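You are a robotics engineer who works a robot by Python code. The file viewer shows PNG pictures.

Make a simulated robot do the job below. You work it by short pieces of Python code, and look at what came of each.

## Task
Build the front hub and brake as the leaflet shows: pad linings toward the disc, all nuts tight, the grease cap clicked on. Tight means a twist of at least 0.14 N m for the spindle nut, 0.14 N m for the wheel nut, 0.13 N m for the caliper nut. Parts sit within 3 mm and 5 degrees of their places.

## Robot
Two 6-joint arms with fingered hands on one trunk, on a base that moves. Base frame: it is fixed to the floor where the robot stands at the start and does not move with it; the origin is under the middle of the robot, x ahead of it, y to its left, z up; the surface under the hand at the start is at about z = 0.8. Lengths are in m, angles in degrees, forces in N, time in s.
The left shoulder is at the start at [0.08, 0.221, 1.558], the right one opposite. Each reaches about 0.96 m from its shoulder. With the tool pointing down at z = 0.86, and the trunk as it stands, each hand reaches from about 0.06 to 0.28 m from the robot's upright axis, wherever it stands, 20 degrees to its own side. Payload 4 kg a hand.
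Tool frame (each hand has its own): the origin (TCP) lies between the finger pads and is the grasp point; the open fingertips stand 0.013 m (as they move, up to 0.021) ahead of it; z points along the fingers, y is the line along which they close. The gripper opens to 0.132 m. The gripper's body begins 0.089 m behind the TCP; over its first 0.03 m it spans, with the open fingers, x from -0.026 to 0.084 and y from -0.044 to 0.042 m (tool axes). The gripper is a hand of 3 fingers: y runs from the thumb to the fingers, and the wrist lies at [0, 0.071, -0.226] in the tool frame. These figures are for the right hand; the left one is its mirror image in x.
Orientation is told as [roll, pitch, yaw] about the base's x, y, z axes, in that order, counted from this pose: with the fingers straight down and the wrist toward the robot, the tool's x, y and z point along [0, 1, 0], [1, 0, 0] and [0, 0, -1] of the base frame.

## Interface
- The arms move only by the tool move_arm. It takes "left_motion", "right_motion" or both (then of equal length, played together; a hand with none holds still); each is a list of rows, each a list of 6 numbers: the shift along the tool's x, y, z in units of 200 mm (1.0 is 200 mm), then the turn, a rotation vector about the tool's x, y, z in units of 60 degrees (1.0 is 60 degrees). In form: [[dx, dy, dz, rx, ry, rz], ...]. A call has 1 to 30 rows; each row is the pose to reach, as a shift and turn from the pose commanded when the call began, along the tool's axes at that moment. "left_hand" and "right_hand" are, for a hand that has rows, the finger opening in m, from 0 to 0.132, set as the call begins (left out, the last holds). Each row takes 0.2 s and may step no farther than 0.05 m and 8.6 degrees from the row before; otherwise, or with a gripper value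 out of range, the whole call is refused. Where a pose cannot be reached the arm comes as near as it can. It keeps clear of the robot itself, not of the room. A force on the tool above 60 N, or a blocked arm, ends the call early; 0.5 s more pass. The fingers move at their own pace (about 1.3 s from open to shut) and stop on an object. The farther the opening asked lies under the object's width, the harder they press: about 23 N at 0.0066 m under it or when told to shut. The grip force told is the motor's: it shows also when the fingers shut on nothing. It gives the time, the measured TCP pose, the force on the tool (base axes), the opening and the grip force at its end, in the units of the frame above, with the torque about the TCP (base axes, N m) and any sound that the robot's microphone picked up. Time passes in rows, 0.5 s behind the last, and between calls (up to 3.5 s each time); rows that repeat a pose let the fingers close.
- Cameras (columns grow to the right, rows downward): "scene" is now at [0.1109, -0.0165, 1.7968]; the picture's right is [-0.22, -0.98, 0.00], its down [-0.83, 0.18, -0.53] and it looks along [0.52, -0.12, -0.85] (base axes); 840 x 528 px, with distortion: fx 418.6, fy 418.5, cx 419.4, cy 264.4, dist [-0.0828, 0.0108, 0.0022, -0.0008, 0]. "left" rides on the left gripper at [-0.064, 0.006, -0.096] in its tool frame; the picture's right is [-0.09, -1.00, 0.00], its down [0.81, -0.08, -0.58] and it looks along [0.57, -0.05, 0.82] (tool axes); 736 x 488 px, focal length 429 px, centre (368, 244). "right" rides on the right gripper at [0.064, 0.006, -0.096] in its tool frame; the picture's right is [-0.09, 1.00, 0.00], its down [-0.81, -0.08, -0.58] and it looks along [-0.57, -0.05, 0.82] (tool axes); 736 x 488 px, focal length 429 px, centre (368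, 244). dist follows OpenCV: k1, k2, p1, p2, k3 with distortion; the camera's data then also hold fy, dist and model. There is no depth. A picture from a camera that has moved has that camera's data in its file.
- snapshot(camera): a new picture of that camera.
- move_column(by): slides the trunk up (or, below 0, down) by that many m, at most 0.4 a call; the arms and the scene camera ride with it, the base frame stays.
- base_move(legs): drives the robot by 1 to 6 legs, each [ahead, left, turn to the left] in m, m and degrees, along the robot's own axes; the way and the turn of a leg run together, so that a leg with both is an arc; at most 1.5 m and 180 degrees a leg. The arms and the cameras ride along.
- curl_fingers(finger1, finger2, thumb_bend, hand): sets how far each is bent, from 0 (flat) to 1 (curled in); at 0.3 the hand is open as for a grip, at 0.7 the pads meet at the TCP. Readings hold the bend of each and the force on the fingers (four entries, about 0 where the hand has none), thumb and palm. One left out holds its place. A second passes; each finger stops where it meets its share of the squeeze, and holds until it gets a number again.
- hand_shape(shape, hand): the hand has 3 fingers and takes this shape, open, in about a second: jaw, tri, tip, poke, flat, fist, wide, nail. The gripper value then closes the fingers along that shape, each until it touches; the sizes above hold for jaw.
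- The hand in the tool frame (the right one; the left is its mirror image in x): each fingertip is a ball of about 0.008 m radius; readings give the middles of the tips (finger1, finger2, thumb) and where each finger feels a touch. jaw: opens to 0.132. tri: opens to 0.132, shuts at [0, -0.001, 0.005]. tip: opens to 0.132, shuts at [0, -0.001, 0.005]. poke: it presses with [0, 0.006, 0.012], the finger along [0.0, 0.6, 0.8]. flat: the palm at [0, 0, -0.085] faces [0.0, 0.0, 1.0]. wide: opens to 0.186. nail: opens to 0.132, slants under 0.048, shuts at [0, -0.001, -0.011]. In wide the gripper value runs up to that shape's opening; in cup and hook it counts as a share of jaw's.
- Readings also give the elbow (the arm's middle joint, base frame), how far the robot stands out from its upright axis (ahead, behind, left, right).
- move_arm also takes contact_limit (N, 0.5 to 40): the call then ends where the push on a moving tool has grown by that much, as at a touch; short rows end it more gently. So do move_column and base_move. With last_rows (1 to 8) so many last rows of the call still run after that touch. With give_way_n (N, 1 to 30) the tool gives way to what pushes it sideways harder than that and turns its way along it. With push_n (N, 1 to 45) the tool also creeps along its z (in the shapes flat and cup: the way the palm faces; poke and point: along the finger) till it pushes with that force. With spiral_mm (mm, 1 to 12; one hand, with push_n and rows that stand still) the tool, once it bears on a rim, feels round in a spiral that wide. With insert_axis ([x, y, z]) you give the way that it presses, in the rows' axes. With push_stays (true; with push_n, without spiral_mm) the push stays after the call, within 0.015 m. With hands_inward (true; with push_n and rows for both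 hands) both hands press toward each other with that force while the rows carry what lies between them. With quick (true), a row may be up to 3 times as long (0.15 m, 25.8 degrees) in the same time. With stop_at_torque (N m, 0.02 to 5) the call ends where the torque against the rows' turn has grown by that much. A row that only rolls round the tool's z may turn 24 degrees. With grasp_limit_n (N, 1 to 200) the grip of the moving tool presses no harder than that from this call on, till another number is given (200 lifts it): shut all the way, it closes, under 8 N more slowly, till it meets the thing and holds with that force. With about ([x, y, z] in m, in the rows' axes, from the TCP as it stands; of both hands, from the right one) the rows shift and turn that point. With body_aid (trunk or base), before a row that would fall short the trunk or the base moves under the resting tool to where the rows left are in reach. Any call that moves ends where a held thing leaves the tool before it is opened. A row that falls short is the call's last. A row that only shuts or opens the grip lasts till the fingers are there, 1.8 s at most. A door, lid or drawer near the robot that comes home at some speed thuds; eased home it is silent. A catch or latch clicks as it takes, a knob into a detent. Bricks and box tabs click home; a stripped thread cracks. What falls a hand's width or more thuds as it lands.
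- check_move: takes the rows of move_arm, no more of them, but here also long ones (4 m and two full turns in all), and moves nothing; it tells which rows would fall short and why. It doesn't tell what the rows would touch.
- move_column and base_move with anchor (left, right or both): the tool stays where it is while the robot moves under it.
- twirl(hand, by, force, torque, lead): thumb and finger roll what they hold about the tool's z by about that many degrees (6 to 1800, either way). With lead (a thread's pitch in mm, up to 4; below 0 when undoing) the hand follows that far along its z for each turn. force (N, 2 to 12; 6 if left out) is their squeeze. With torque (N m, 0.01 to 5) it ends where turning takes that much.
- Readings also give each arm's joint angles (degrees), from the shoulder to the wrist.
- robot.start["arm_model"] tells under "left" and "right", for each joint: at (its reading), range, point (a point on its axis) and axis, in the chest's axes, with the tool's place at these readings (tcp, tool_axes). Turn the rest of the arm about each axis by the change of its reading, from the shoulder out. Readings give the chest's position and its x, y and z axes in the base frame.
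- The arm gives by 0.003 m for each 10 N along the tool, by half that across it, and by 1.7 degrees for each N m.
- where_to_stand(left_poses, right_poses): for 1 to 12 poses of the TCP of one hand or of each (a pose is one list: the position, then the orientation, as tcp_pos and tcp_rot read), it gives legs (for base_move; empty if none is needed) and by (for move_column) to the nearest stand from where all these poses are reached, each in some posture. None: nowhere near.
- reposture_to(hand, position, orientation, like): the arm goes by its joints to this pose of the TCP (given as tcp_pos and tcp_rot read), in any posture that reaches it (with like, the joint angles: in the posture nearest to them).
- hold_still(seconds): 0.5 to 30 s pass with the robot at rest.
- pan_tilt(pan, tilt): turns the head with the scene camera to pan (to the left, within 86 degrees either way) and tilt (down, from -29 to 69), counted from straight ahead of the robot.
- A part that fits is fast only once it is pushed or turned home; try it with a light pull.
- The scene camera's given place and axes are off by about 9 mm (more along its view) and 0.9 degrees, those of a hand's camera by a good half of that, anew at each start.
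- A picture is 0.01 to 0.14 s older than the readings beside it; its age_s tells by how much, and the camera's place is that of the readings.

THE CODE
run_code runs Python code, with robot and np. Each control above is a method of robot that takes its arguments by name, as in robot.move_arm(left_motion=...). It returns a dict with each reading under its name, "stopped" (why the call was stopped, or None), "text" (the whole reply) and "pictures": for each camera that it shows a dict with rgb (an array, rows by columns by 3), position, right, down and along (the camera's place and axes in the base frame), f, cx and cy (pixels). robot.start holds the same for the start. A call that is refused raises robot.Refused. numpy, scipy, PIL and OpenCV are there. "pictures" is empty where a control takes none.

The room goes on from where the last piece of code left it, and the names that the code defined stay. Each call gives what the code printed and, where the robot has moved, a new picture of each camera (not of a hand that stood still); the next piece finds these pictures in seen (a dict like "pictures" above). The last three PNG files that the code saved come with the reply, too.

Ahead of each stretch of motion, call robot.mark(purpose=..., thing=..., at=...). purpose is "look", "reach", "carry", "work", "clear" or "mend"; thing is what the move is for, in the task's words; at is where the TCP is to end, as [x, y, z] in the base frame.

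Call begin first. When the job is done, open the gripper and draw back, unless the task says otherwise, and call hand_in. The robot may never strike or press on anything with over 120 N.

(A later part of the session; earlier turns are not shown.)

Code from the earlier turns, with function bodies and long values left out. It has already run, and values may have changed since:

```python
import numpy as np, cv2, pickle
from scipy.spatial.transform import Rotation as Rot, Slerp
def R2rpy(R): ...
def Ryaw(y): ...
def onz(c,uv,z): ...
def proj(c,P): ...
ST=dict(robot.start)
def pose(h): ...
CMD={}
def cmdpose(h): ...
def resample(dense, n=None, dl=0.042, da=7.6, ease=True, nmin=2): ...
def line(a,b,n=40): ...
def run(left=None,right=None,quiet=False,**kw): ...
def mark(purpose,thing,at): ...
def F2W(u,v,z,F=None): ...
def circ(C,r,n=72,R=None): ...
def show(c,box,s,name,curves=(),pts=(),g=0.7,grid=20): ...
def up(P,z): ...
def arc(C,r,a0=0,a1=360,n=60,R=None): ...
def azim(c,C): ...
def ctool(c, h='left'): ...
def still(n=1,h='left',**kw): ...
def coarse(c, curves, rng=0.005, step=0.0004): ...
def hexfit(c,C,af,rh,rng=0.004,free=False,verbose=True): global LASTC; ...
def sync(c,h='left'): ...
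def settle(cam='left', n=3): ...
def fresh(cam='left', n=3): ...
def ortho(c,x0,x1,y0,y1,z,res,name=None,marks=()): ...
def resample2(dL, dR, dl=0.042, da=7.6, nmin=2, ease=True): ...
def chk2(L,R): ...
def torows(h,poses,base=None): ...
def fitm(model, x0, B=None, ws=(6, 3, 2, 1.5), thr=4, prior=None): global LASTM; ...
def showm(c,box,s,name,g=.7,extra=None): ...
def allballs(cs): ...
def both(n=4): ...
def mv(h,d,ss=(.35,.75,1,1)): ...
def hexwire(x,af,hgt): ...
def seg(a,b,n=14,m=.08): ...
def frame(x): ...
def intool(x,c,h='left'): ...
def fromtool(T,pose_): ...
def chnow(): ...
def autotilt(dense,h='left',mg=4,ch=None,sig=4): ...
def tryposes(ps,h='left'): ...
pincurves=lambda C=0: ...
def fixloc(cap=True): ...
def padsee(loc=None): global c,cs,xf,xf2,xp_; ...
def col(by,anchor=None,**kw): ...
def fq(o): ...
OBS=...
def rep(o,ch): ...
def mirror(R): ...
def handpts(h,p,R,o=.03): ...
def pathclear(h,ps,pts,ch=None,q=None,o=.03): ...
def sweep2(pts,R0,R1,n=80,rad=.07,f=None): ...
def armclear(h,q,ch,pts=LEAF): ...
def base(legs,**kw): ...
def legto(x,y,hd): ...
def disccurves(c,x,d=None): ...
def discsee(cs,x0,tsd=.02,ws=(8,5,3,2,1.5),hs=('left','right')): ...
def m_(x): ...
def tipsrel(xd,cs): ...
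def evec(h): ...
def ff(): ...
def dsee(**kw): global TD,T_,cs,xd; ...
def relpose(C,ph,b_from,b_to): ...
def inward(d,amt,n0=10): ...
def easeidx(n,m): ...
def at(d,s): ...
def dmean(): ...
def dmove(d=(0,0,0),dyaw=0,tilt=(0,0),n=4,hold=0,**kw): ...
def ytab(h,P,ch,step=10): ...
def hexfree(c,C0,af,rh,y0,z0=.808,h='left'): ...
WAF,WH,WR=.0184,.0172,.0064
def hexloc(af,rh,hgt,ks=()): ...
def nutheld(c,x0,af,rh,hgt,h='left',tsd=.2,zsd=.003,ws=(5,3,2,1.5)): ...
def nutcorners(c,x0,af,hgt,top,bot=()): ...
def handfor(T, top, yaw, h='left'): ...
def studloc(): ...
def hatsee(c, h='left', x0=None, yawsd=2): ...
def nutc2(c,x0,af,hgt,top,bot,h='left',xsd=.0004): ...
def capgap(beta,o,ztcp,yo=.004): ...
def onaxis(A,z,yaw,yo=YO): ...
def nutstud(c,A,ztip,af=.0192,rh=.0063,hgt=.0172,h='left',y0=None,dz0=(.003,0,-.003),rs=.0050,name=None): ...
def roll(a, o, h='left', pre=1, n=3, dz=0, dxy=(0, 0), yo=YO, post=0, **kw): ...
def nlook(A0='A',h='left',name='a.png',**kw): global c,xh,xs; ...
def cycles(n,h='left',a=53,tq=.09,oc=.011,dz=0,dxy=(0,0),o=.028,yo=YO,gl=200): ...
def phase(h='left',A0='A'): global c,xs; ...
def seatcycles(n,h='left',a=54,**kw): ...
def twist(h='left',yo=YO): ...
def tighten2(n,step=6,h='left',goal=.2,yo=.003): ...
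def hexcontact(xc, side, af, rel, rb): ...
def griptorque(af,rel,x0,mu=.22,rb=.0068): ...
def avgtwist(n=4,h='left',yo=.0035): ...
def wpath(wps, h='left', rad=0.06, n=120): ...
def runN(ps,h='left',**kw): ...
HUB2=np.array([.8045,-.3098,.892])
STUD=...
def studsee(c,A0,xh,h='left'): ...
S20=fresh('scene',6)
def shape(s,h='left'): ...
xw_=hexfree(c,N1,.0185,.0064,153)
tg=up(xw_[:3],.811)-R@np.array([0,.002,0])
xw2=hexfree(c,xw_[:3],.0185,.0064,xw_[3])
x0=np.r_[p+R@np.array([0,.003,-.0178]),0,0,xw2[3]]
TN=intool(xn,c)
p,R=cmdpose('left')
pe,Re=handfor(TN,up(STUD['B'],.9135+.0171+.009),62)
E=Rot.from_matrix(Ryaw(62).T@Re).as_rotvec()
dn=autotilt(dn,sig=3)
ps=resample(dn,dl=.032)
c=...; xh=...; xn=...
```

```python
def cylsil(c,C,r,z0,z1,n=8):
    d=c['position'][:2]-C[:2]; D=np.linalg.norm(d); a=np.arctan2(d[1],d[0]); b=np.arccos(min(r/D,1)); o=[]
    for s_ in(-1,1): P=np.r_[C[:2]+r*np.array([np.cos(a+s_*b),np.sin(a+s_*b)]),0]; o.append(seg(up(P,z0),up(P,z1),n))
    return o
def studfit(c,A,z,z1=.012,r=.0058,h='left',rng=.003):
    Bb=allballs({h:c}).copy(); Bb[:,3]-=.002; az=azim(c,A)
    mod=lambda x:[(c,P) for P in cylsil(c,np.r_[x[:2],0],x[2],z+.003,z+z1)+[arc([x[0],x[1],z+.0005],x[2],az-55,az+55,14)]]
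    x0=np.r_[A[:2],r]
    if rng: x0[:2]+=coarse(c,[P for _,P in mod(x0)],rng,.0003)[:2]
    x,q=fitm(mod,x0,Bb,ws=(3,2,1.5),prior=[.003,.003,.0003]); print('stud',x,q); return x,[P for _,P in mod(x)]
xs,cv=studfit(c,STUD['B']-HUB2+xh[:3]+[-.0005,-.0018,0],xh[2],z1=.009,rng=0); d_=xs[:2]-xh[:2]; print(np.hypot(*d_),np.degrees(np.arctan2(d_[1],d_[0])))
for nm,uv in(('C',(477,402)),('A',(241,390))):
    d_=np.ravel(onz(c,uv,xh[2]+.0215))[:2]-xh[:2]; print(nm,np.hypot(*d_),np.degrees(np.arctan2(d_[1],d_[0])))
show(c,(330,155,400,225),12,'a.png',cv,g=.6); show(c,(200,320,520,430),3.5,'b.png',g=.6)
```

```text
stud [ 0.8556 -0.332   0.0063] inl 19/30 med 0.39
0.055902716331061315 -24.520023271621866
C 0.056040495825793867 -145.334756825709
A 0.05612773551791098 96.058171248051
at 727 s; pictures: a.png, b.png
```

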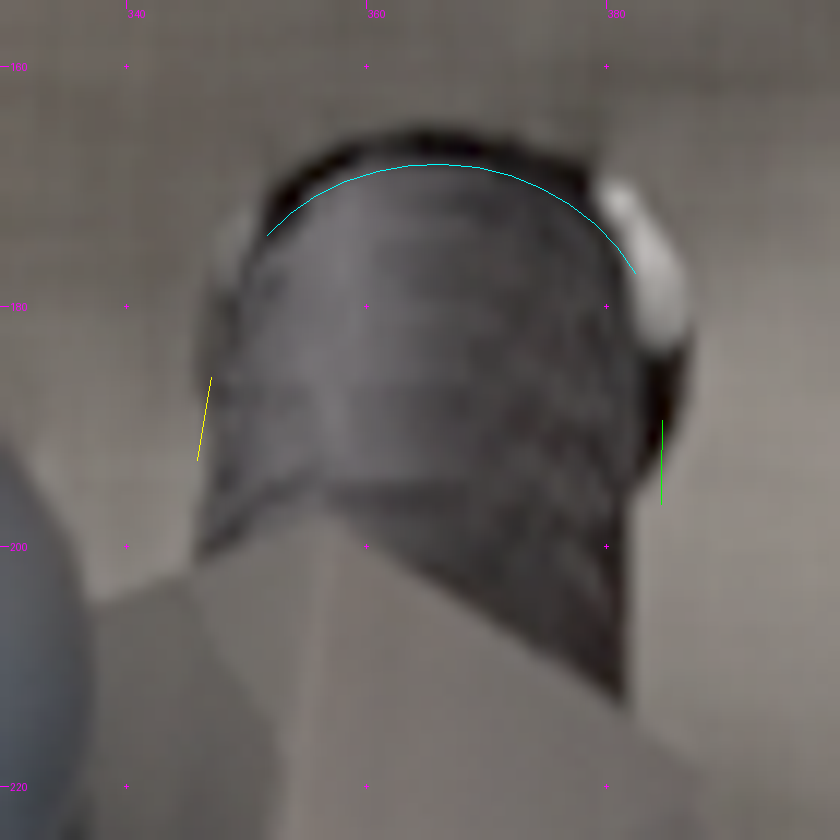

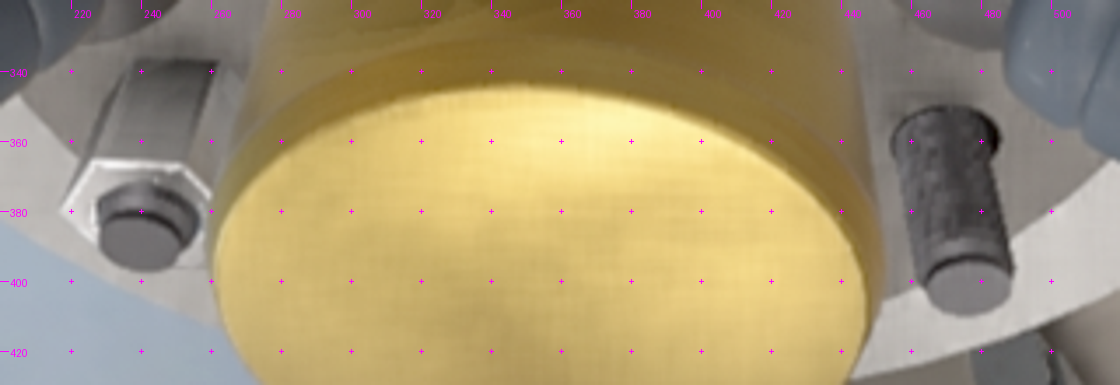

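```python
TN=intool(xn,c); sync(c); p,R=cmdpose('left'); p1=p+[-.001,-.0017,0]
r=run(left=[(p1-[0,0,d],R) for d in(.001,.004,.007,.010,.013,.016,.019,.022,.024)],contact_limit=2.5)
settle(); c=fresh(); print(ctool(c)[0]); xn=nutheld(c,fromtool(TN,ctool(c)),.0188,WR,.0171,zsd=.0003); xh=hatsee(c); print('bottom over hat',frame(xn)([0,0,-.0171])-xh[:3])
show(c,(280,150,440,320),6,'b.png',hexwire(xn,.0188,.0171)[:2],g=.6)
```

```text
t=729.4 stopped=None
 left pos [0.8556, -0.3324, 0.8979] rot [-1.5, -2.6, 62.2] F [0.1, 1.8, 2.1] T [0.02, 0.0, -0.01] open 0.0116 grip 4.7
 left_touch: [[-0.0064, 0.0101, -0.0077], [0.007, 0.0085, -0.0047], [0.0005, -0.0071, -0.012]]
 left joints allow a turn about the tool's z of: [80.0, -60.0]
[ 0.8541 -0.3339  0.8971]
nut [ 0.8549 -0.3321  0.9159] [-0.9412 -0.1149] 61.3 inl 87/105 med 0.25 top in tool [-0.0004  0.0028 -0.0187] lean x,y [-1.1  3.4] yaw rel -0.9
hat [ 0.8042 -0.3098  0.8914] inl 61/77 med 0.30
bottom over hat [ 0.0507 -0.0226  0.0074]
at 729 s; pictures: scene, left, b.png
```

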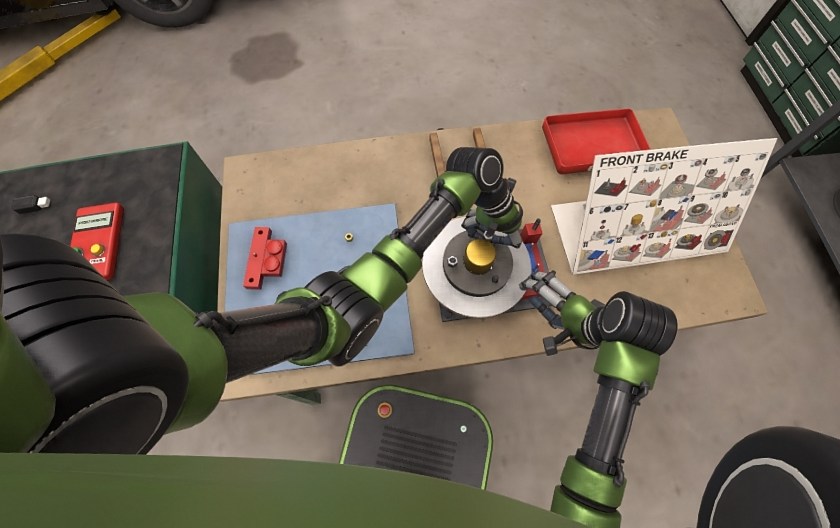

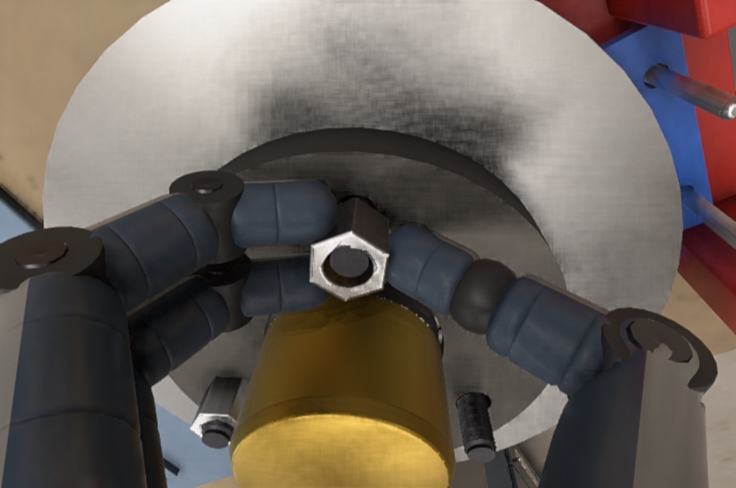

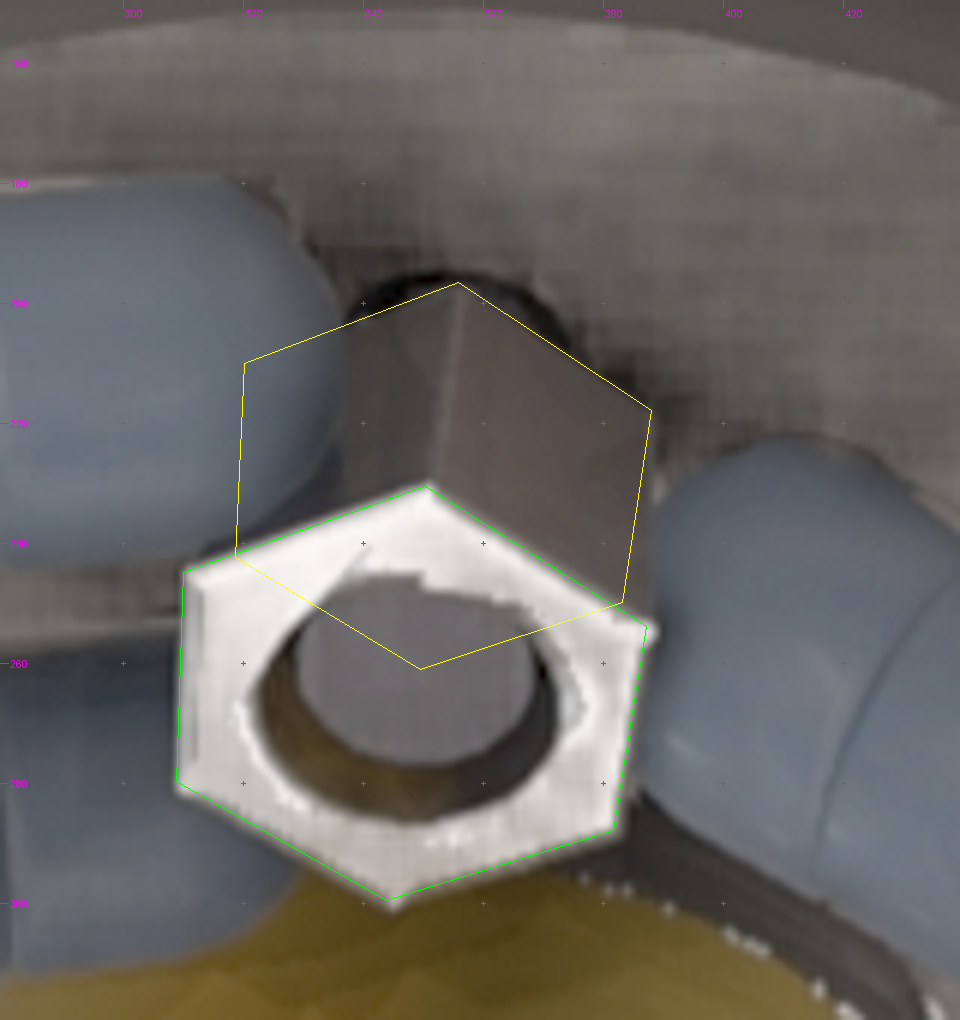

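```python
sync(c); AX=np.r_[xn[:2]+[.0002,.0003],0]; YO=.003
mark('work','wheel nut',up(AX,.893))
a_=cmdpose('left'); b_=onaxis(AX,.898,82,YO)
r=run(left=[a_]+line(a_,b_,4)[1:],left_hand=0.029,grasp_limit_n=200)
NUTKW=dict(af=.0188,hgt=.0171); ZREL=.0155; DZ0=.0025
f=phase(); print(ST['left_fingertips'])
sync(c); r=roll(53,.011,pre=1,stop_at_torque=.09,yo=YO); f=phase(); print(ST.get('left_touch'),ST['left_finger forces'])
```

```text
t=731.6 stopped=None
 left pos [0.8544, -0.3336, 0.8971] rot [-0.3, 0.2, 81.5] F [-0.1, -1.2, 0.3] T [0.03, -0.04, 0.02] open 0.0285 grip 0.1
 left joints allow a turn about the tool's z of: [100.0, -40.0]
nut top - stud tip 0.0023 flat 1.0 (rel -20.8) top in tool [ 0.0006  0.0025 -0.0178] inl 89/111 med 0.27
[[-0.0114, 0.0225, -0.0101], [0.0119, 0.0231, -0.0107], [0.0, -0.0241, -0.0123]]
t=734.6 [0.8545, -0.3309, 0.8974] yaw 29.0 F [0.6, -2.3, 0.7] Tz 0.037 o 0.0133 g 5.3  
nut top - stud tip 0.0026 flat 14.0 (rel -14.9) top in tool [-0.0005  0.0021 -0.0181] inl 93/101 med 0.18
[[-0.0079, 0.0102, -0.0077], [0.0077, 0.0086, -0.0079], [-0.0017, -0.0081, -0.0118]] [3.0, 0.9, 0.1, 0.0, 3.6, 0.0]
at 735 s; pictures: scene, left
```

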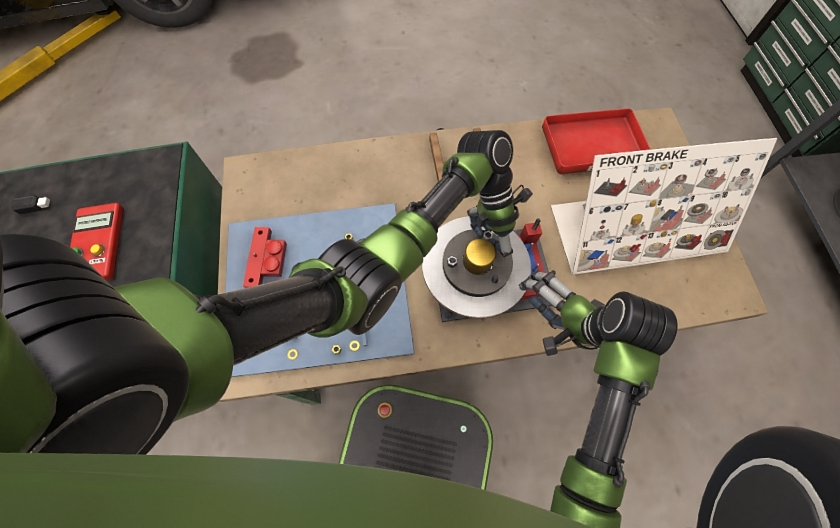

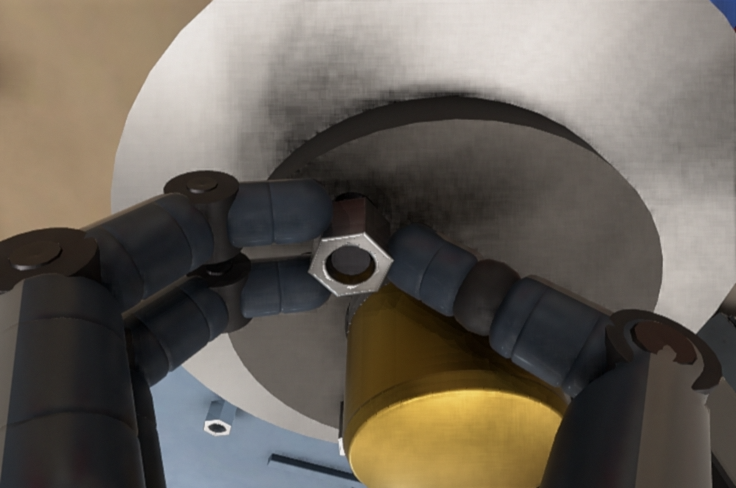

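```python
def hubang(A0,h='left'):
    xh_=hatsee(c,h); d=xs[:2]-xh_[:2]; print('  stud at r %.4f, hub turned by %.1f'%(np.hypot(*d),(np.degrees(np.arctan2(d[1],d[0]))-{'A':97.85,'B':-22.15,'C':-142.15}[A0]+180)%360-180))
r=cycles(12,a=55,oc=.010,dz=.00016,yo=YO,o=.027); DZ0=0; ZREL=.0175; f=phase(); hubang('B')
```

```text
t=736.8 [0.8555, -0.3338, 0.8982] yaw 83.8 F [0.3, -0.7, 0.6] Tz 0.021 o 0.0268 g 0.0  
t=738.9 [0.8528, -0.3319, 0.8974] yaw 28.8 F [1.4, -0.4, -0.6] Tz -0.027 o 0.0129 g 10.3  
t=741.1 [0.8548, -0.3338, 0.8976] yaw 83.8 F [0.2, -0.4, 0.7] Tz 0.031 o 0.0271 g 0.0  
t=743.2 [0.8537, -0.3324, 0.896] yaw 28.5 F [2.4, -1.4, 0.3] Tz 0.037 o 0.0137 g 13.3  
t=745.5 [0.8544, -0.3325, 0.8959] yaw 83.7 F [-0.2, 0.1, 0.2] Tz -0.041 o 0.0270 g 0.0  
t=747.6 [0.8538, -0.3329, 0.8976] yaw 28.7 F [1.0, 0.5, 0.3] Tz 0.040 o 0.0131 g 8.7  
t=749.8 [0.8551, -0.3332, 0.8965] yaw 83.7 F [0.0, -0.1, 1.3] Tz 0.030 o 0.0268 g 0.0  
t=751.8 [0.8531, -0.3322, 0.8965] yaw 28.7 F [1.6, -2.0, 0.1] Tz 0.028 o 0.0132 g 9.8  
t=754.0 [0.8539, -0.3329, 0.8973] yaw 83.9 F [-0.5, 0.3, 1.0] Tz -0.012 o 0.0276 g 0.0  
t=756.1 [0.8537, -0.3332, 0.8978] yaw 28.4 F [4.8, -1.3, -0.6] Tz 0.010 o 0.0144 g 14.7  
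t=758.1 [0.8562, -0.3338, 0.897] yaw 83.8 F [0.5, 0.5, 0.6] Tz 0.021 o 0.0266 g 0.1  
t=760.2 [0.8533, -0.3327, 0.8956] yaw 28.2 F [1.5, -3.7, 0.7] Tz 0.012 o 0.0137 g 13.7  
t=763.2 [0.8543, -0.3333, 0.8961] yaw 83.6 F [0.4, 0.5, -0.2] Tz 0.031 o 0.0275 g 0.2  
t=765.3 [0.8538, -0.3326, 0.8959] yaw 28.6 F [0.5, -1.0, -0.8] Tz 0.043 o 0.0130 g 8.5  
t=767.6 [0.8552, -0.333, 0.8964] yaw 83.7 F [-0.2, -0.5, -0.2] Tz 0.010 o 0.0269 g 0.1  
t=769.5 [0.853, -0.3324, 0.8961] yaw 28.6 F [2.5, -3.2, 0.6] Tz 0.012 o 0.0146 g 16.5  
t=771.6 [0.8544, -0.3332, 0.8959] yaw 83.7 F [-0.2, -0.5, 0.0] Tz 0.040 o 0.0275 g 0.1  
t=773.7 [0.8522, -0.3316, 0.8939] yaw 28.8 F [2.6, 0.1, 1.1] Tz 0.033 o 0.0138 g 16.2  
t=775.9 [0.8548, -0.3327, 0.8966] yaw 83.9 F [-0.4, -0.7, -0.9] Tz -0.041 o 0.0266 g 0.0  
t=778.0 [0.8529, -0.3325, 0.8956] yaw 28.7 F [1.7, -0.4, -0.7] Tz 0.004 o 0.0130 g 11.3  
t=780.4 [0.8547, -0.3338, 0.896] yaw 83.7 F [0.4, 0.1, 0.1] Tz -0.009 o 0.0270 g 0.1  
t=782.5 [0.8526, -0.3325, 0.8956] yaw 28.5 F [2.6, -1.8, -0.4] Tz 0.038 o 0.0123 g 8.4  
t=784.6 [0.8547, -0.3344, 0.8955] yaw 83.7 F [-0.3, -0.2, 0.1] Tz 0.009 o 0.0268 g 0.1  
t=786.7 [0.8527, -0.3317, 0.8953] yaw 28.8 F [0.3, -0.1, 0.1] Tz 0.021 o 0.0134 g 11.6  
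nut top - stud tip -0.0017 flat 32.0 (rel 3.3) top in tool [ 0.0011  0.0024 -0.0158] inl 51/84 med 0.58
hat [ 0.8033 -0.308   0.8915] inl 63/78 med 0.22
  stud at r 0.0544, hub turned by -1.0
at 787 s; pictures: scene, left
```

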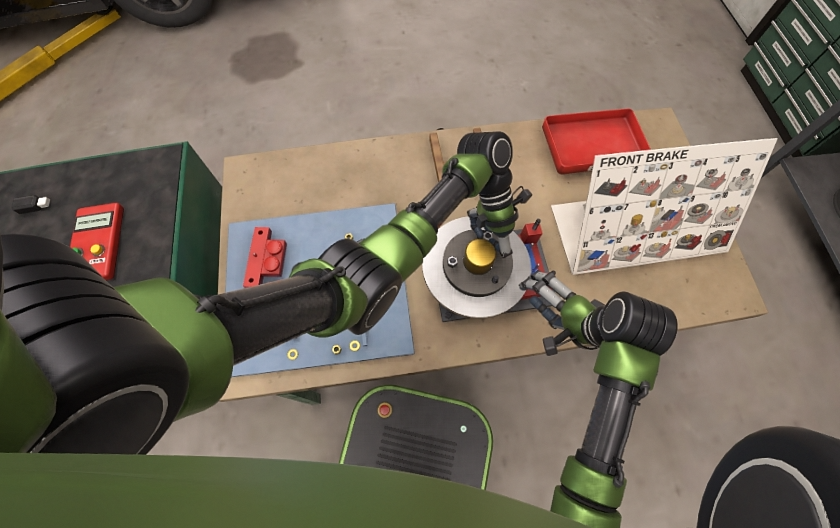

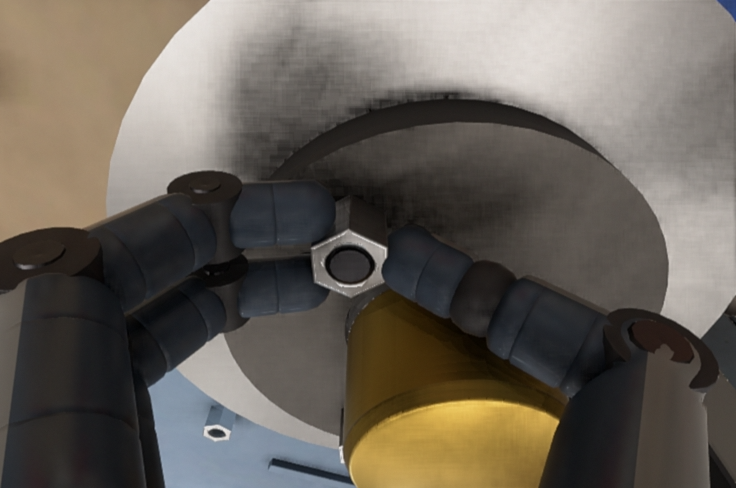

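```python
r=cycles(12,a=55,oc=.010,dz=.00018,yo=YO,o=.027,dxy=(-.0003,.0002)); DZ0=-.003; ZREL=.019; f=phase(); hubang('B')
```

```text
t=788.9 [0.8558, -0.3343, 0.8953] yaw 83.7 F [0.4, 0.0, 0.3] Tz -0.009 o 0.0266 g 0.1  
t=791.0 [0.854, -0.3326, 0.8955] yaw 28.5 F [2.2, -2.7, 0.7] Tz 0.010 o 0.0131 g 10.5  
t=793.2 [0.8549, -0.3345, 0.896] yaw 83.7 F [0.3, 0.5, 0.0] Tz 0.001 o 0.0265 g 0.0  
t=795.2 [0.8541, -0.3333, 0.8945] yaw 28.7 F [0.2, -3.2, 0.2] Tz 0.009 o 0.0136 g 12.1  
t=797.5 [0.8562, -0.3339, 0.8952] yaw 83.8 F [1.1, 0.7, -0.3] Tz 0.003 o 0.0270 g 0.2  
t=799.5 [0.8535, -0.3332, 0.8951] yaw 28.7 F [2.8, -3.9, -0.1] Tz 0.004 o 0.0142 g 13.9  
t=802.8 [0.8553, -0.3341, 0.893] yaw 83.7 F [0.7, -0.2, 0.2] Tz -0.028 o 0.0265 g 0.2  
t=804.8 [0.8514, -0.3321, 0.8939] yaw 28.9 F [-0.1, -2.6, 0.1] Tz 0.027 o 0.0135 g 13.7  
t=807.1 [0.8552, -0.3336, 0.8952] yaw 83.9 F [-0.7, 0.2, 0.3] Tz -0.022 o 0.0271 g 0.1  
t=809.3 [0.8537, -0.3329, 0.894] yaw 28.5 F [0.7, -4.5, -0.7] Tz 0.053 o 0.0139 g 14.1  
t=812.4 [0.8543, -0.3342, 0.8952] yaw 83.8 F [0.5, 1.0, 0.3] Tz -0.029 o 0.0270 g 0.1  
t=814.5 [0.8529, -0.3316, 0.8941] yaw 28.8 F [-0.5, 1.7, 0.0] Tz 0.035 o 0.0141 g 9.8  
t=816.7 [0.855, -0.3342, 0.8949] yaw 84.0 F [-0.4, -0.2, -0.1] Tz -0.021 o 0.0278 g 0.0  
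t=818.7 [0.8518, -0.3324, 0.8934] yaw 28.6 F [2.8, -0.9, 0.0] Tz 0.006 o 0.0149 g 15.9  
t=821.0 [0.8558, -0.3341, 0.8944] yaw 83.8 F [-0.3, -0.3, 0.1] Tz 0.009 o 0.0268 g 0.1  
t=823.0 [0.8531, -0.3322, 0.893] yaw 28.6 F [1.3, -1.6, -0.2] Tz 0.026 o 0.0131 g 7.3  
t=825.2 [0.8549, -0.3331, 0.8944] yaw 83.9 F [0.4, -1.0, 0.0] Tz 0.032 o 0.0270 g 0.0  
t=827.4 [0.8545, -0.3331, 0.8933] yaw 28.6 F [0.7, -0.3, -0.2] Tz 0.002 o 0.0126 g 7.0  
t=829.6 [0.8558, -0.3339, 0.8928] yaw 83.7 F [0.8, -0.1, -1.1] Tz -0.028 o 0.0270 g 0.0  
t=831.6 [0.8535, -0.3318, 0.8928] yaw 28.6 F [1.2, -1.6, 0.6] Tz 0.006 o 0.0138 g 12.2  
t=834.0 [0.8552, -0.3353, 0.8931] yaw 83.7 F [0.4, 0.2, -0.1] Tz 0.001 o 0.0266 g 0.0  
t=836.0 [0.8534, -0.3329, 0.8921] yaw 28.3 F [3.5, -4.2, -0.4] Tz 0.036 o 0.0136 g 14.5  
t=839.1 [0.8543, -0.3347, 0.8924] yaw 83.7 F [-0.2, -1.0, 0.2] Tz -0.010 o 0.0270 g 0.0  
t=841.2 [0.8533, -0.3326, 0.8928] yaw 28.6 F [1.2, -2.6, 0.6] Tz 0.049 o 0.0138 g 10.4  
nut top - stud tip -0.0035 flat 46.2 (rel 17.6) top in tool [ 0.0014  0.0022 -0.0155] inl 65/87 med 0.44
hat [ 0.8047 -0.3074  0.8917] inl 58/75 med 0.26
  stud at r 0.0544, hub turned by -1.3
at 841 s; pictures: scene
```

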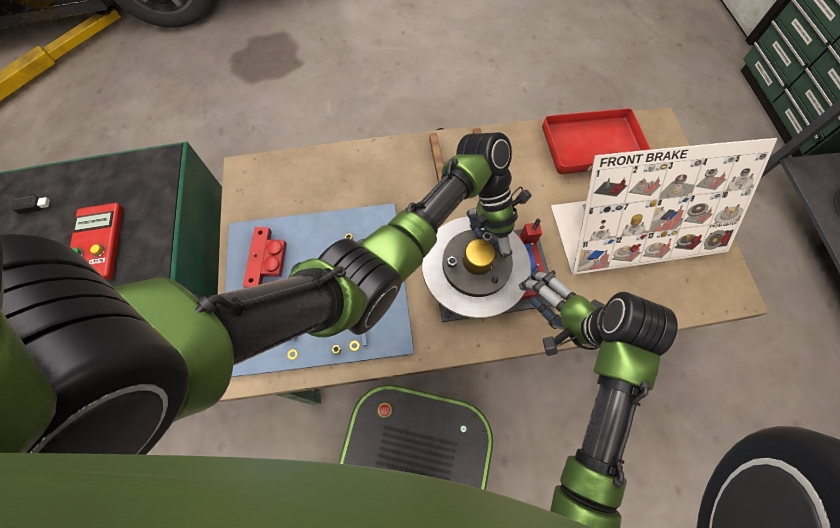

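```python
DZ0=-.004; ZREL=.0195
r=seatcycles(8,a=55,oc=.010,dz=.00005,yo=YO,o=.027)
u=np.ravel(proj(c,np.r_[xs[:2],.91])); show(c,(280,180,430,320),6,'a.png',g=.6); print(ST.get('left_touch'))
```

```text
nut top - stud tip -0.0034 flat 47.0 (rel 18.4) top in tool [ 0.001   0.0023 -0.0161] inl 81/89 med 0.31
t=843.5 [0.8551, -0.3335, 0.8919] yaw 83.7 F [1.3, 0.1, 0.4] Tz 0.034 o 0.0265 g 0.1  
t=845.6 [0.853, -0.3326, 0.8927] yaw 28.5 F [1.4, -2.1, 0.3] Tz -0.002 o 0.0132 g 9.7  
nut top - stud tip -0.0036 flat 51.6 (rel 23.0) top in tool [ 0.0008  0.0026 -0.0159] inl 86/95 med 0.28
   nut lagged the hand by -0
t=847.8 [0.8554, -0.3344, 0.8933] yaw 83.8 F [0.0, -0.5, 0.8] Tz -0.010 o 0.0267 g 0.0  
t=850.4 [0.8535, -0.332, 0.8932] yaw 28.9 F [0.7, -1.4, -3.3] Tz 0.035 o 0.0137 g 13.0  
nut top - stud tip -0.0039 flat 56.6 (rel 27.6) top in tool [ 0.0011  0.0026 -0.0156] inl 89/96 med 0.21
   nut lagged the hand by -0
t=853.1 [0.8545, -0.3332, 0.8937] yaw 83.7 F [-0.3, 0.3, -0.1] Tz 0.029 o 0.0270 g 0.1  
t=855.4 [0.8525, -0.3305, 0.8919] yaw 29.8 F [0.6, 2.0, 0.0] Tz 0.076 o 0.0130 g 13.1 stopped in row 4 (left hand): the torque grew by the amount asked; the 
nut top - stud tip -0.0042 flat 25.4 (rel -4.3) top in tool [-0.0006  0.0022 -0.0153] inl 77/96 med 0.30
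   nut lagged the hand by 24
[[-0.0068, 0.0116, -0.0053], [0.0076, 0.007, -0.006], [0.0003, -0.0081, -0.0128]]
at 855 s; pictures: scene, a.png
```

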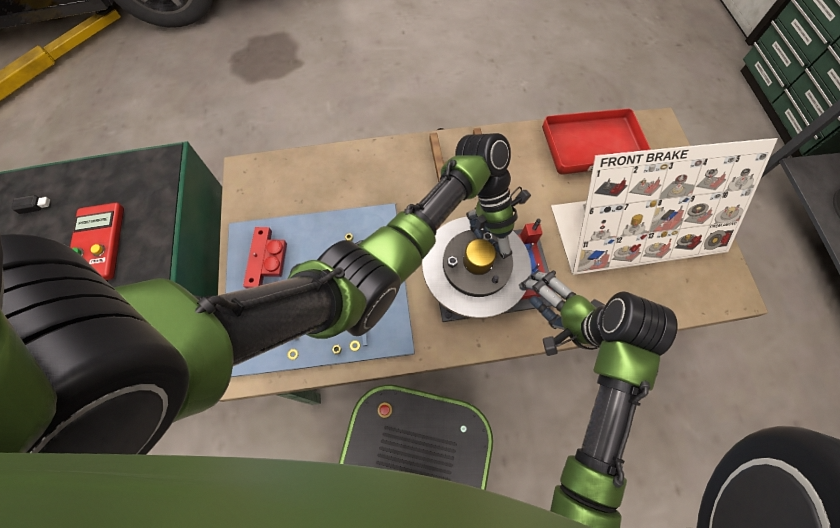

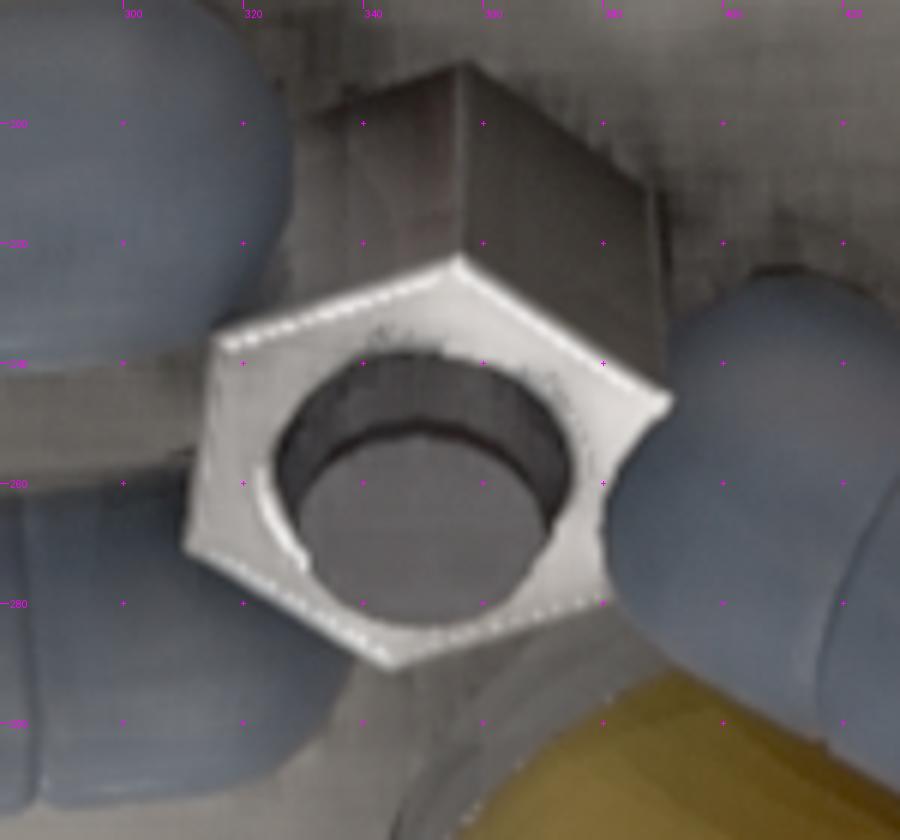

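```python
sync(c); y_=R2rpy(cmdpose('left')[1])[2]
r=roll(-(84-y_),.027,dz=.0005,dxy=(-.0003,-.0003),yo=YO); f=phase()
r=roll(0,.004,pre=2,n=1,yo=YO); print(ST.get('left_touch'),ST['left_finger forces'],twist())
tighten2(5,step=5,goal=.22,yo=.0025)
```

```text
t=857.9 [0.8542, -0.3332, 0.8911] yaw 84.1 F [-0.3, -0.2, 0.1] Tz 0.029 o 0.0272 g 0.1  
nut top - stud tip -0.0044 flat 27.3 (rel 3.2) top in tool [ 0.0015  0.0026 -0.0152] inl 80/103 med 0.35
t=859.4 [0.8541, -0.333, 0.8907] yaw 83.9 F [0.9, 1.3, 0.4] Tz 0.022 o 0.0118 g 16.7  
[[-0.0069, 0.0107, -0.0042], [0.0067, 0.0085, -0.0049], [0.0006, -0.0076, -0.0133]] [10.7, 9.6, 0.0, 0.0, 13.9, 0.0] 0.020078333257537252
t=860.3 [0.8531, -0.3324, 0.8911] yaw 79.4 F [-0.4, -0.9, -0.3] Tz 0.169 o 0.0112 g 23.4  
nut top - stud tip -0.0044 flat 27.5 (rel 8.2) top in tool [ 0.0009  0.0024 -0.0151] inl 61/92 med 0.40
   twist 0.169 [[-0.0072, 0.0104, -0.0037], [0.0068, 0.0077, -0.0041], [0.0012, -0.0082, -0.0128]]
t=861.1 [0.8535, -0.3326, 0.8898] yaw 74.5 F [-2.7, -0.9, 1.1] Tz 0.264 o 0.0116 g 22.8  
nut top - stud tip -0.0044 flat 27.0 (rel 12.5) top in tool [ 0.0006  0.0026 -0.0151] inl 65/90 med 0.48
   twist 0.264 [[-0.0071, 0.0106, -0.0042], [0.0075, 0.0081, -0.0052], [0.0009, -0.008, -0.0128]]
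at 861 s; pictures: scene, left
```

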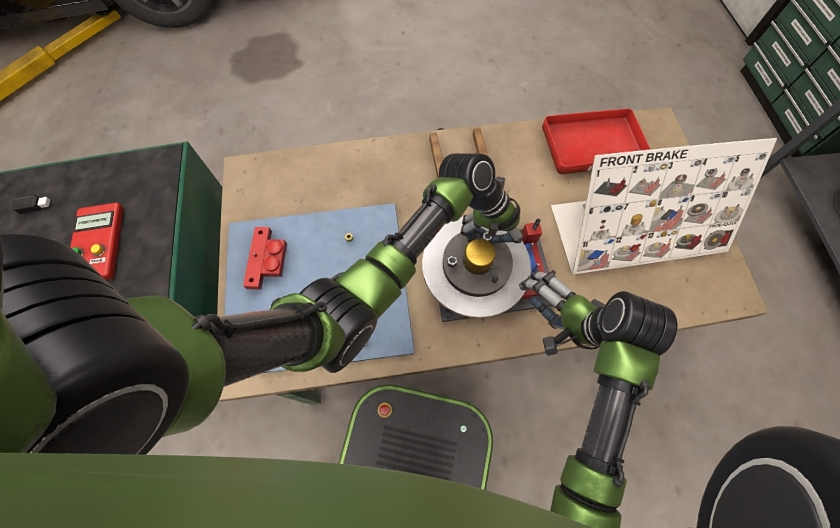

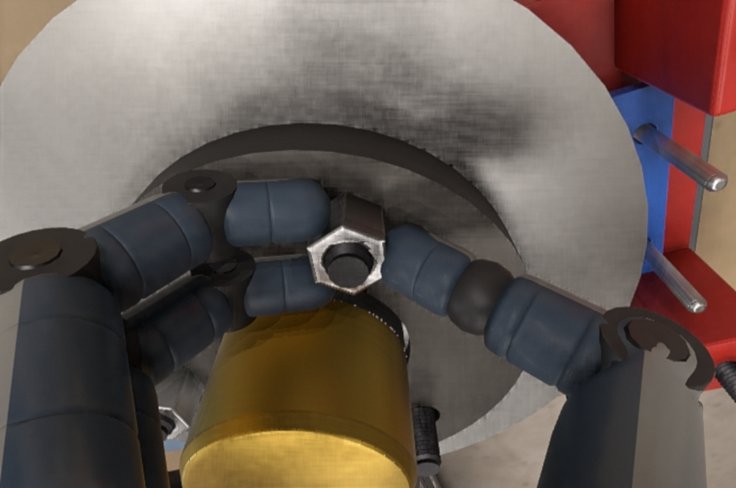

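```python
avgtwist(2,yo=.0025); hubang('B')
ch=chnow(); print(ch[0])
S21=fresh('scene',6); ortho(S21,.58,.96,-.13,.26,.822,.0004,'a.png')
print(' '*14+''.join(('%-6d'%y) for y in range(-180,180,60)))
for cz in(1.50,1.54,1.58):
    ch_=(up(ch[0],cz),ch[1]); print(cz)
    for nm,h,P in(('n3','right',(.819,-.089,.807)),('C','right',up(STUD['C'],.895)),('padO','left',(.70,.10,.822)),('pins','left',F2W(0,-.097,.887)),('pinsUp','left',F2W(0,-.097,.97)),('cal','left',(.85,.19,.825))):
        print('  %-6s %-5s'%(nm,h),ytab(h,P,ch_))
```

```text
[0.252 0.302] mean 0.277 [-3.55, -1.34, -0.4] [[-0.0072, 0.0102, -0.0042], [0.0068, 0.0087, -0.0048], [0.0011, -0.0079, -0.0127]] 
hat [ 0.8035 -0.3092  0.8915] inl 51/70 med 0.33
  stud at r 0.0536, hub turned by -2.3
[ 0.3564 -0.162   1.5009]
              -180  -120  -60   0     60    120   
1.5
  n3     right ###.#########s................s##### az 35 d 0.54
  C      right #.##########..............########## az 7 d 0.39
  padO   left  xx.xxxxxx######..........#####xxxxxx az 16 d 0.23
  pins   left  ########s........s#############.#### az -53 d 0.55
  pinsUp left  #######.............##########..#### az -53 d 0.55
  cal    left  ##.##############........########### az 23 d 0.40
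1.54
  n3     right ##########s......................s## az 35 d 0.54
  C      right #.############...........########### az 7 d 0.39
  padO   left  xx.xxxxxx########......########xxxxx az 16 d 0.23
  pins   left  ######..............s##########.#### az -53 d 0.55
  pinsUp left  #########.........############..#### az -53 d 0.55
  cal    left  ##.################################# az 23 d 0.40
1.58
  n3     right ..ssss.............................. az 35 d 0.54
  C      right #.#############........############# az 7 d 0.39
  padO   left  xxxxxxx##########################xxx az 16 d 0.23
  pins   left  ###s...................########.#### az -53 d 0.55
  pinsUp left  #########s.......s#############.#### az -53 d 0.55
  cal    left  ##.################################# az 23 d 0.40
at 862 s; pictures: scene, a.png
```

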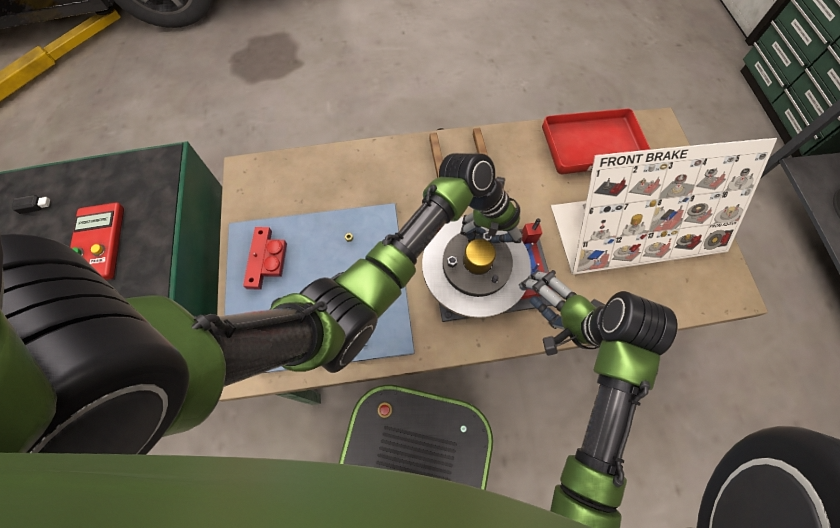

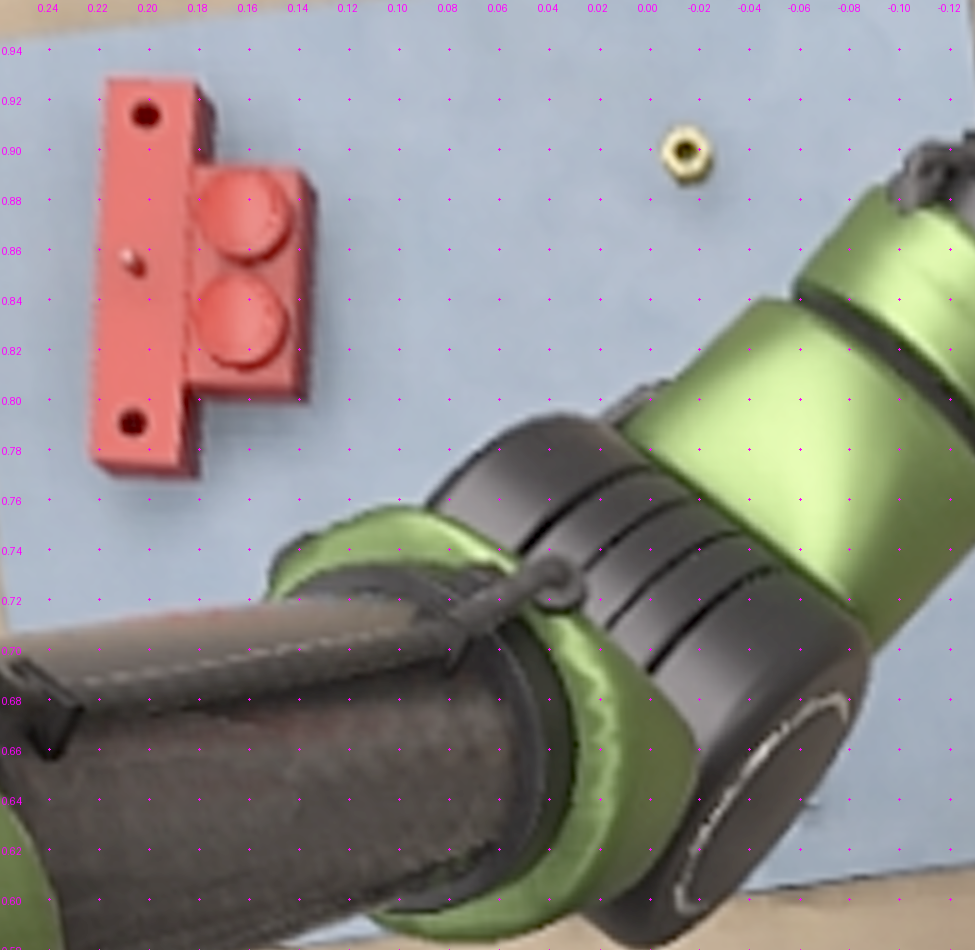

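```python
sync(c); p,R=cmdpose('left')
PO=np.array([.698,.101,.8225])
for yaw in(171,):
    for z in(.88,.8225):
        dn=wpath([(p,75),(up(p,.95),75),((.85,-.1,.93),110),((.78,.08,.90),150),(up(PO,.88),yaw),(up(PO,z-.001),yaw)],rad=.04); ps=resample(dn); tryposes(ps)
        print(robot.check_move(left_motion=torows('left',ps[-28:]))['text'][:600])
```

```text
16 {'err': np.float64(0.0), 'margin': np.float64(28.0), 'jump': np.float64(8.7), 'elbow': 77, 'q': array([ 41., -33.,   0., 119.,  28., -55., 134.])} left hand would fall short: row 14, 15, 16 (row 14: the arm would meet the robot's body; short by 0.023 m and 6.0 degrees; no clear posture reaches the last pose from here; it does with the base 0.1 m
left hand would fall short: row 14, 15, 16 (row 14: the arm would meet the robot's body; short by 0.023 m and 6.0 degrees; no clear posture reaches the last pose from here; it does with the base 0.1 m ahead and 0.0 to the left; it does with the tool turned by [-9.0, 12.0, 0.0] degrees about the base axes; with body_aid the robot looks for a place from which the rows are in reach)
left fingertips at the last pose, as now bent (base frame): [[0.691, 0.118, 0.887], [0.689, 0.094, 0.887], [0.717, 0.101, 0.889]]
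17 {'err': np.float64(0.0), 'margin': np.float64(29.1), 'jump': np.float64(8.7), 'elbow': 77, 'q': array([ 41., -31.,   0., 108.,  31., -48., 128.])} left hand would fall short: row 14, 15, 16, 17 (row 14: the arm would meet the robot's body; short by 0.026 m and 6.0 degrees; no clear posture reaches the last pose from here; it does with the base 0
left hand would fall short: row 14, 15, 16, 17 (row 14: the arm would meet the robot's body; short by 0.026 m and 6.0 degrees; no clear posture reaches the last pose from here; it does with the base 0.1 m ahead and 0.0 to the left; it does with the tool turned by [-12.0, -9.0, 0.0] degrees about the base axes; with body_aid the robot looks for a place from which the rows are in reach)
left fingertips at the last pose, as now bent (base frame): [[0.691, 0.118, 0.83], [0.689, 0.094, 0.83], [0.717, 0.101, 0.832]]
at 862 s; pictures: scene
```

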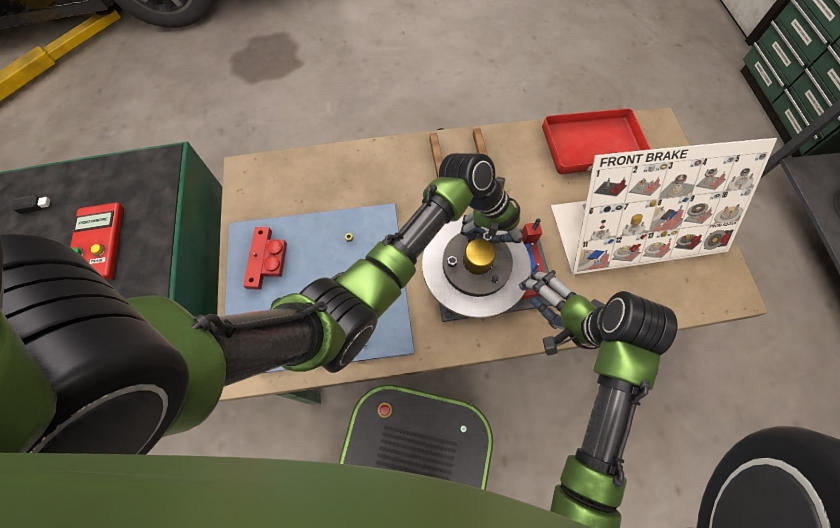

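```python
N3=np.array([.819,-.089,.825]); u=np.ravel(proj(S20,N3)); x3=hexfit(S20,N3,.0188,.0064,verbose=True); print(x3)
dL=wpath([(p,75),(up(p,.95),70),((.87,-.15,.945),55),((.80,.03,.92),35),((.73,.11,.90),15)],rad=.04); dL=autotilt(dL+dL[-1:]*12,sig=3)[:len(dL)]
pr,Rr_=pose('right'); YR=135
dR=sweep2([pr,(.73,-.25,.975),up(N3,.91),up(N3,.845)],Rr_,Ryaw(YR),rad=.06,f=lambda t:np.interp(t,[0,.8,1],[0,1,1])); dR=autotilt(dR,'right',sig=3)
nL=len(dL); dL_=dL+[dL[-1]]*50; dR_=[dR[0]]*(len(dL_)-len(dR)-10)+[at(dR,s) for s in np.linspace(0,len(dR)-1,len(dR)+10)]
L_,R_=resample2(dL_,dR_); print(len(L_),chk2(L_,R_)[:400]); print(pathclear('left',L_,OBS),pathclear('right',R_,OBS))
```

```text
hex [ 0.8162 -0.0896  0.825 ] [15.5754] inl 42/84 med 0.62
(array([ 0.8162, -0.0896,  0.825 ]), np.float64(15.575377246870204))
tilt max 26, short by 26.0
tilt max 0, short by 0.0
27 every row is in reach
left fingertips at the last pose, as now bent (base frame): [[0.747, 0.103, 0.914], [0.74, 0.126, 0.913], [0.719, 0.108, 0.903]]
right fingertips at the last pose, as now bent (base frame): [[0.794, -0.081, 0.84], [0.811, -0.064, 0.84], [0.837, -0.106, 0.841]]
arm 0.004 hand 0.003 margin 5 err 0.0 q [30, -24, 119, -1, -109, -1] arm 0.067 hand 0.040 margin 13 err 0.0 q [-56, 27, 50, -41, -78, -84]
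at 862 s; pictures: scene
```

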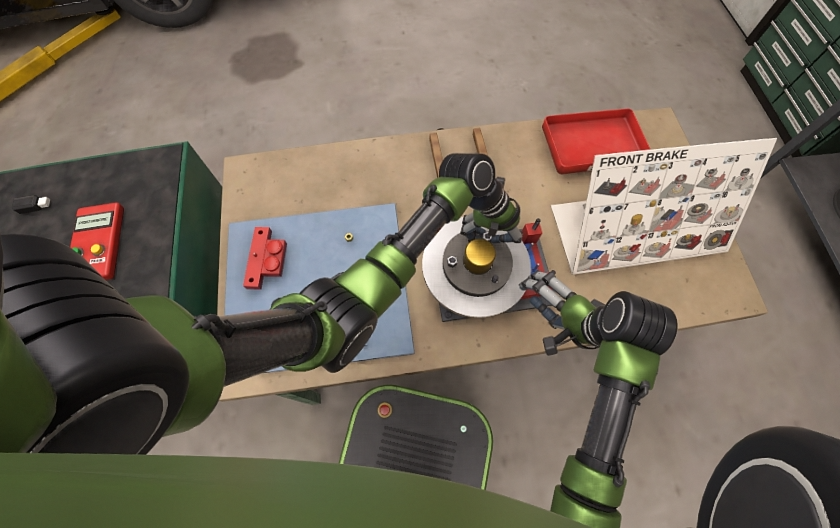

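```python
mark('clear','wheel nut',up(p,.95))
r=run(left=[(p,Ryaw(78))],left_hand=0.029,quiet=True)
shape('nail','right'); CMD['right']=None
mark('reach','wheel nut',up(N3,.807))
r=run(left=L_,right=R_,right_hand=0.031)
cs=both(); c=cs['right']; xw_=hexfree(c,N3,.0185,.0064,135.6,h='right'); showm(c,(280,100,460,280),5,'a.png'); print(ST['right_fingertips'])
```

```text
!! off from commanded left [ 0.008   0.0039 -0.0014] 0.8870395561283788
t=870.6 stopped=None
 left pos [0.738, 0.1139, 0.8986] rot [0.1, -26.0, 14.5] F [0.7, -0.7, 0.2] T [-0.02, 0.0, -0.04] open 0.0293 grip 0.1
 right pos [0.8188, -0.0897, 0.8462] rot [0.1, 0.1, 135.0] F [1.1, -0.4, 0.0] T [0.02, 0.02, -0.02] open 0.0308 grip 0.0
 left joints allow a turn about the tool's z of: [0.0, -20.0]
 right joints allow a turn about the tool's z of: [50.0, -70.0]
[  0.8184  -0.0887   0.8257 135.1722   0.0184   0.0064] inl 86/105 med 0.29 [0.0002 0.001  0.022 ]
[[0.0121, 0.0227, -0.0105], [-0.0122, 0.0228, -0.0115], [0.0003, -0.0245, -0.013]]
at 871 s; pictures: scene, right, left, a.png
```

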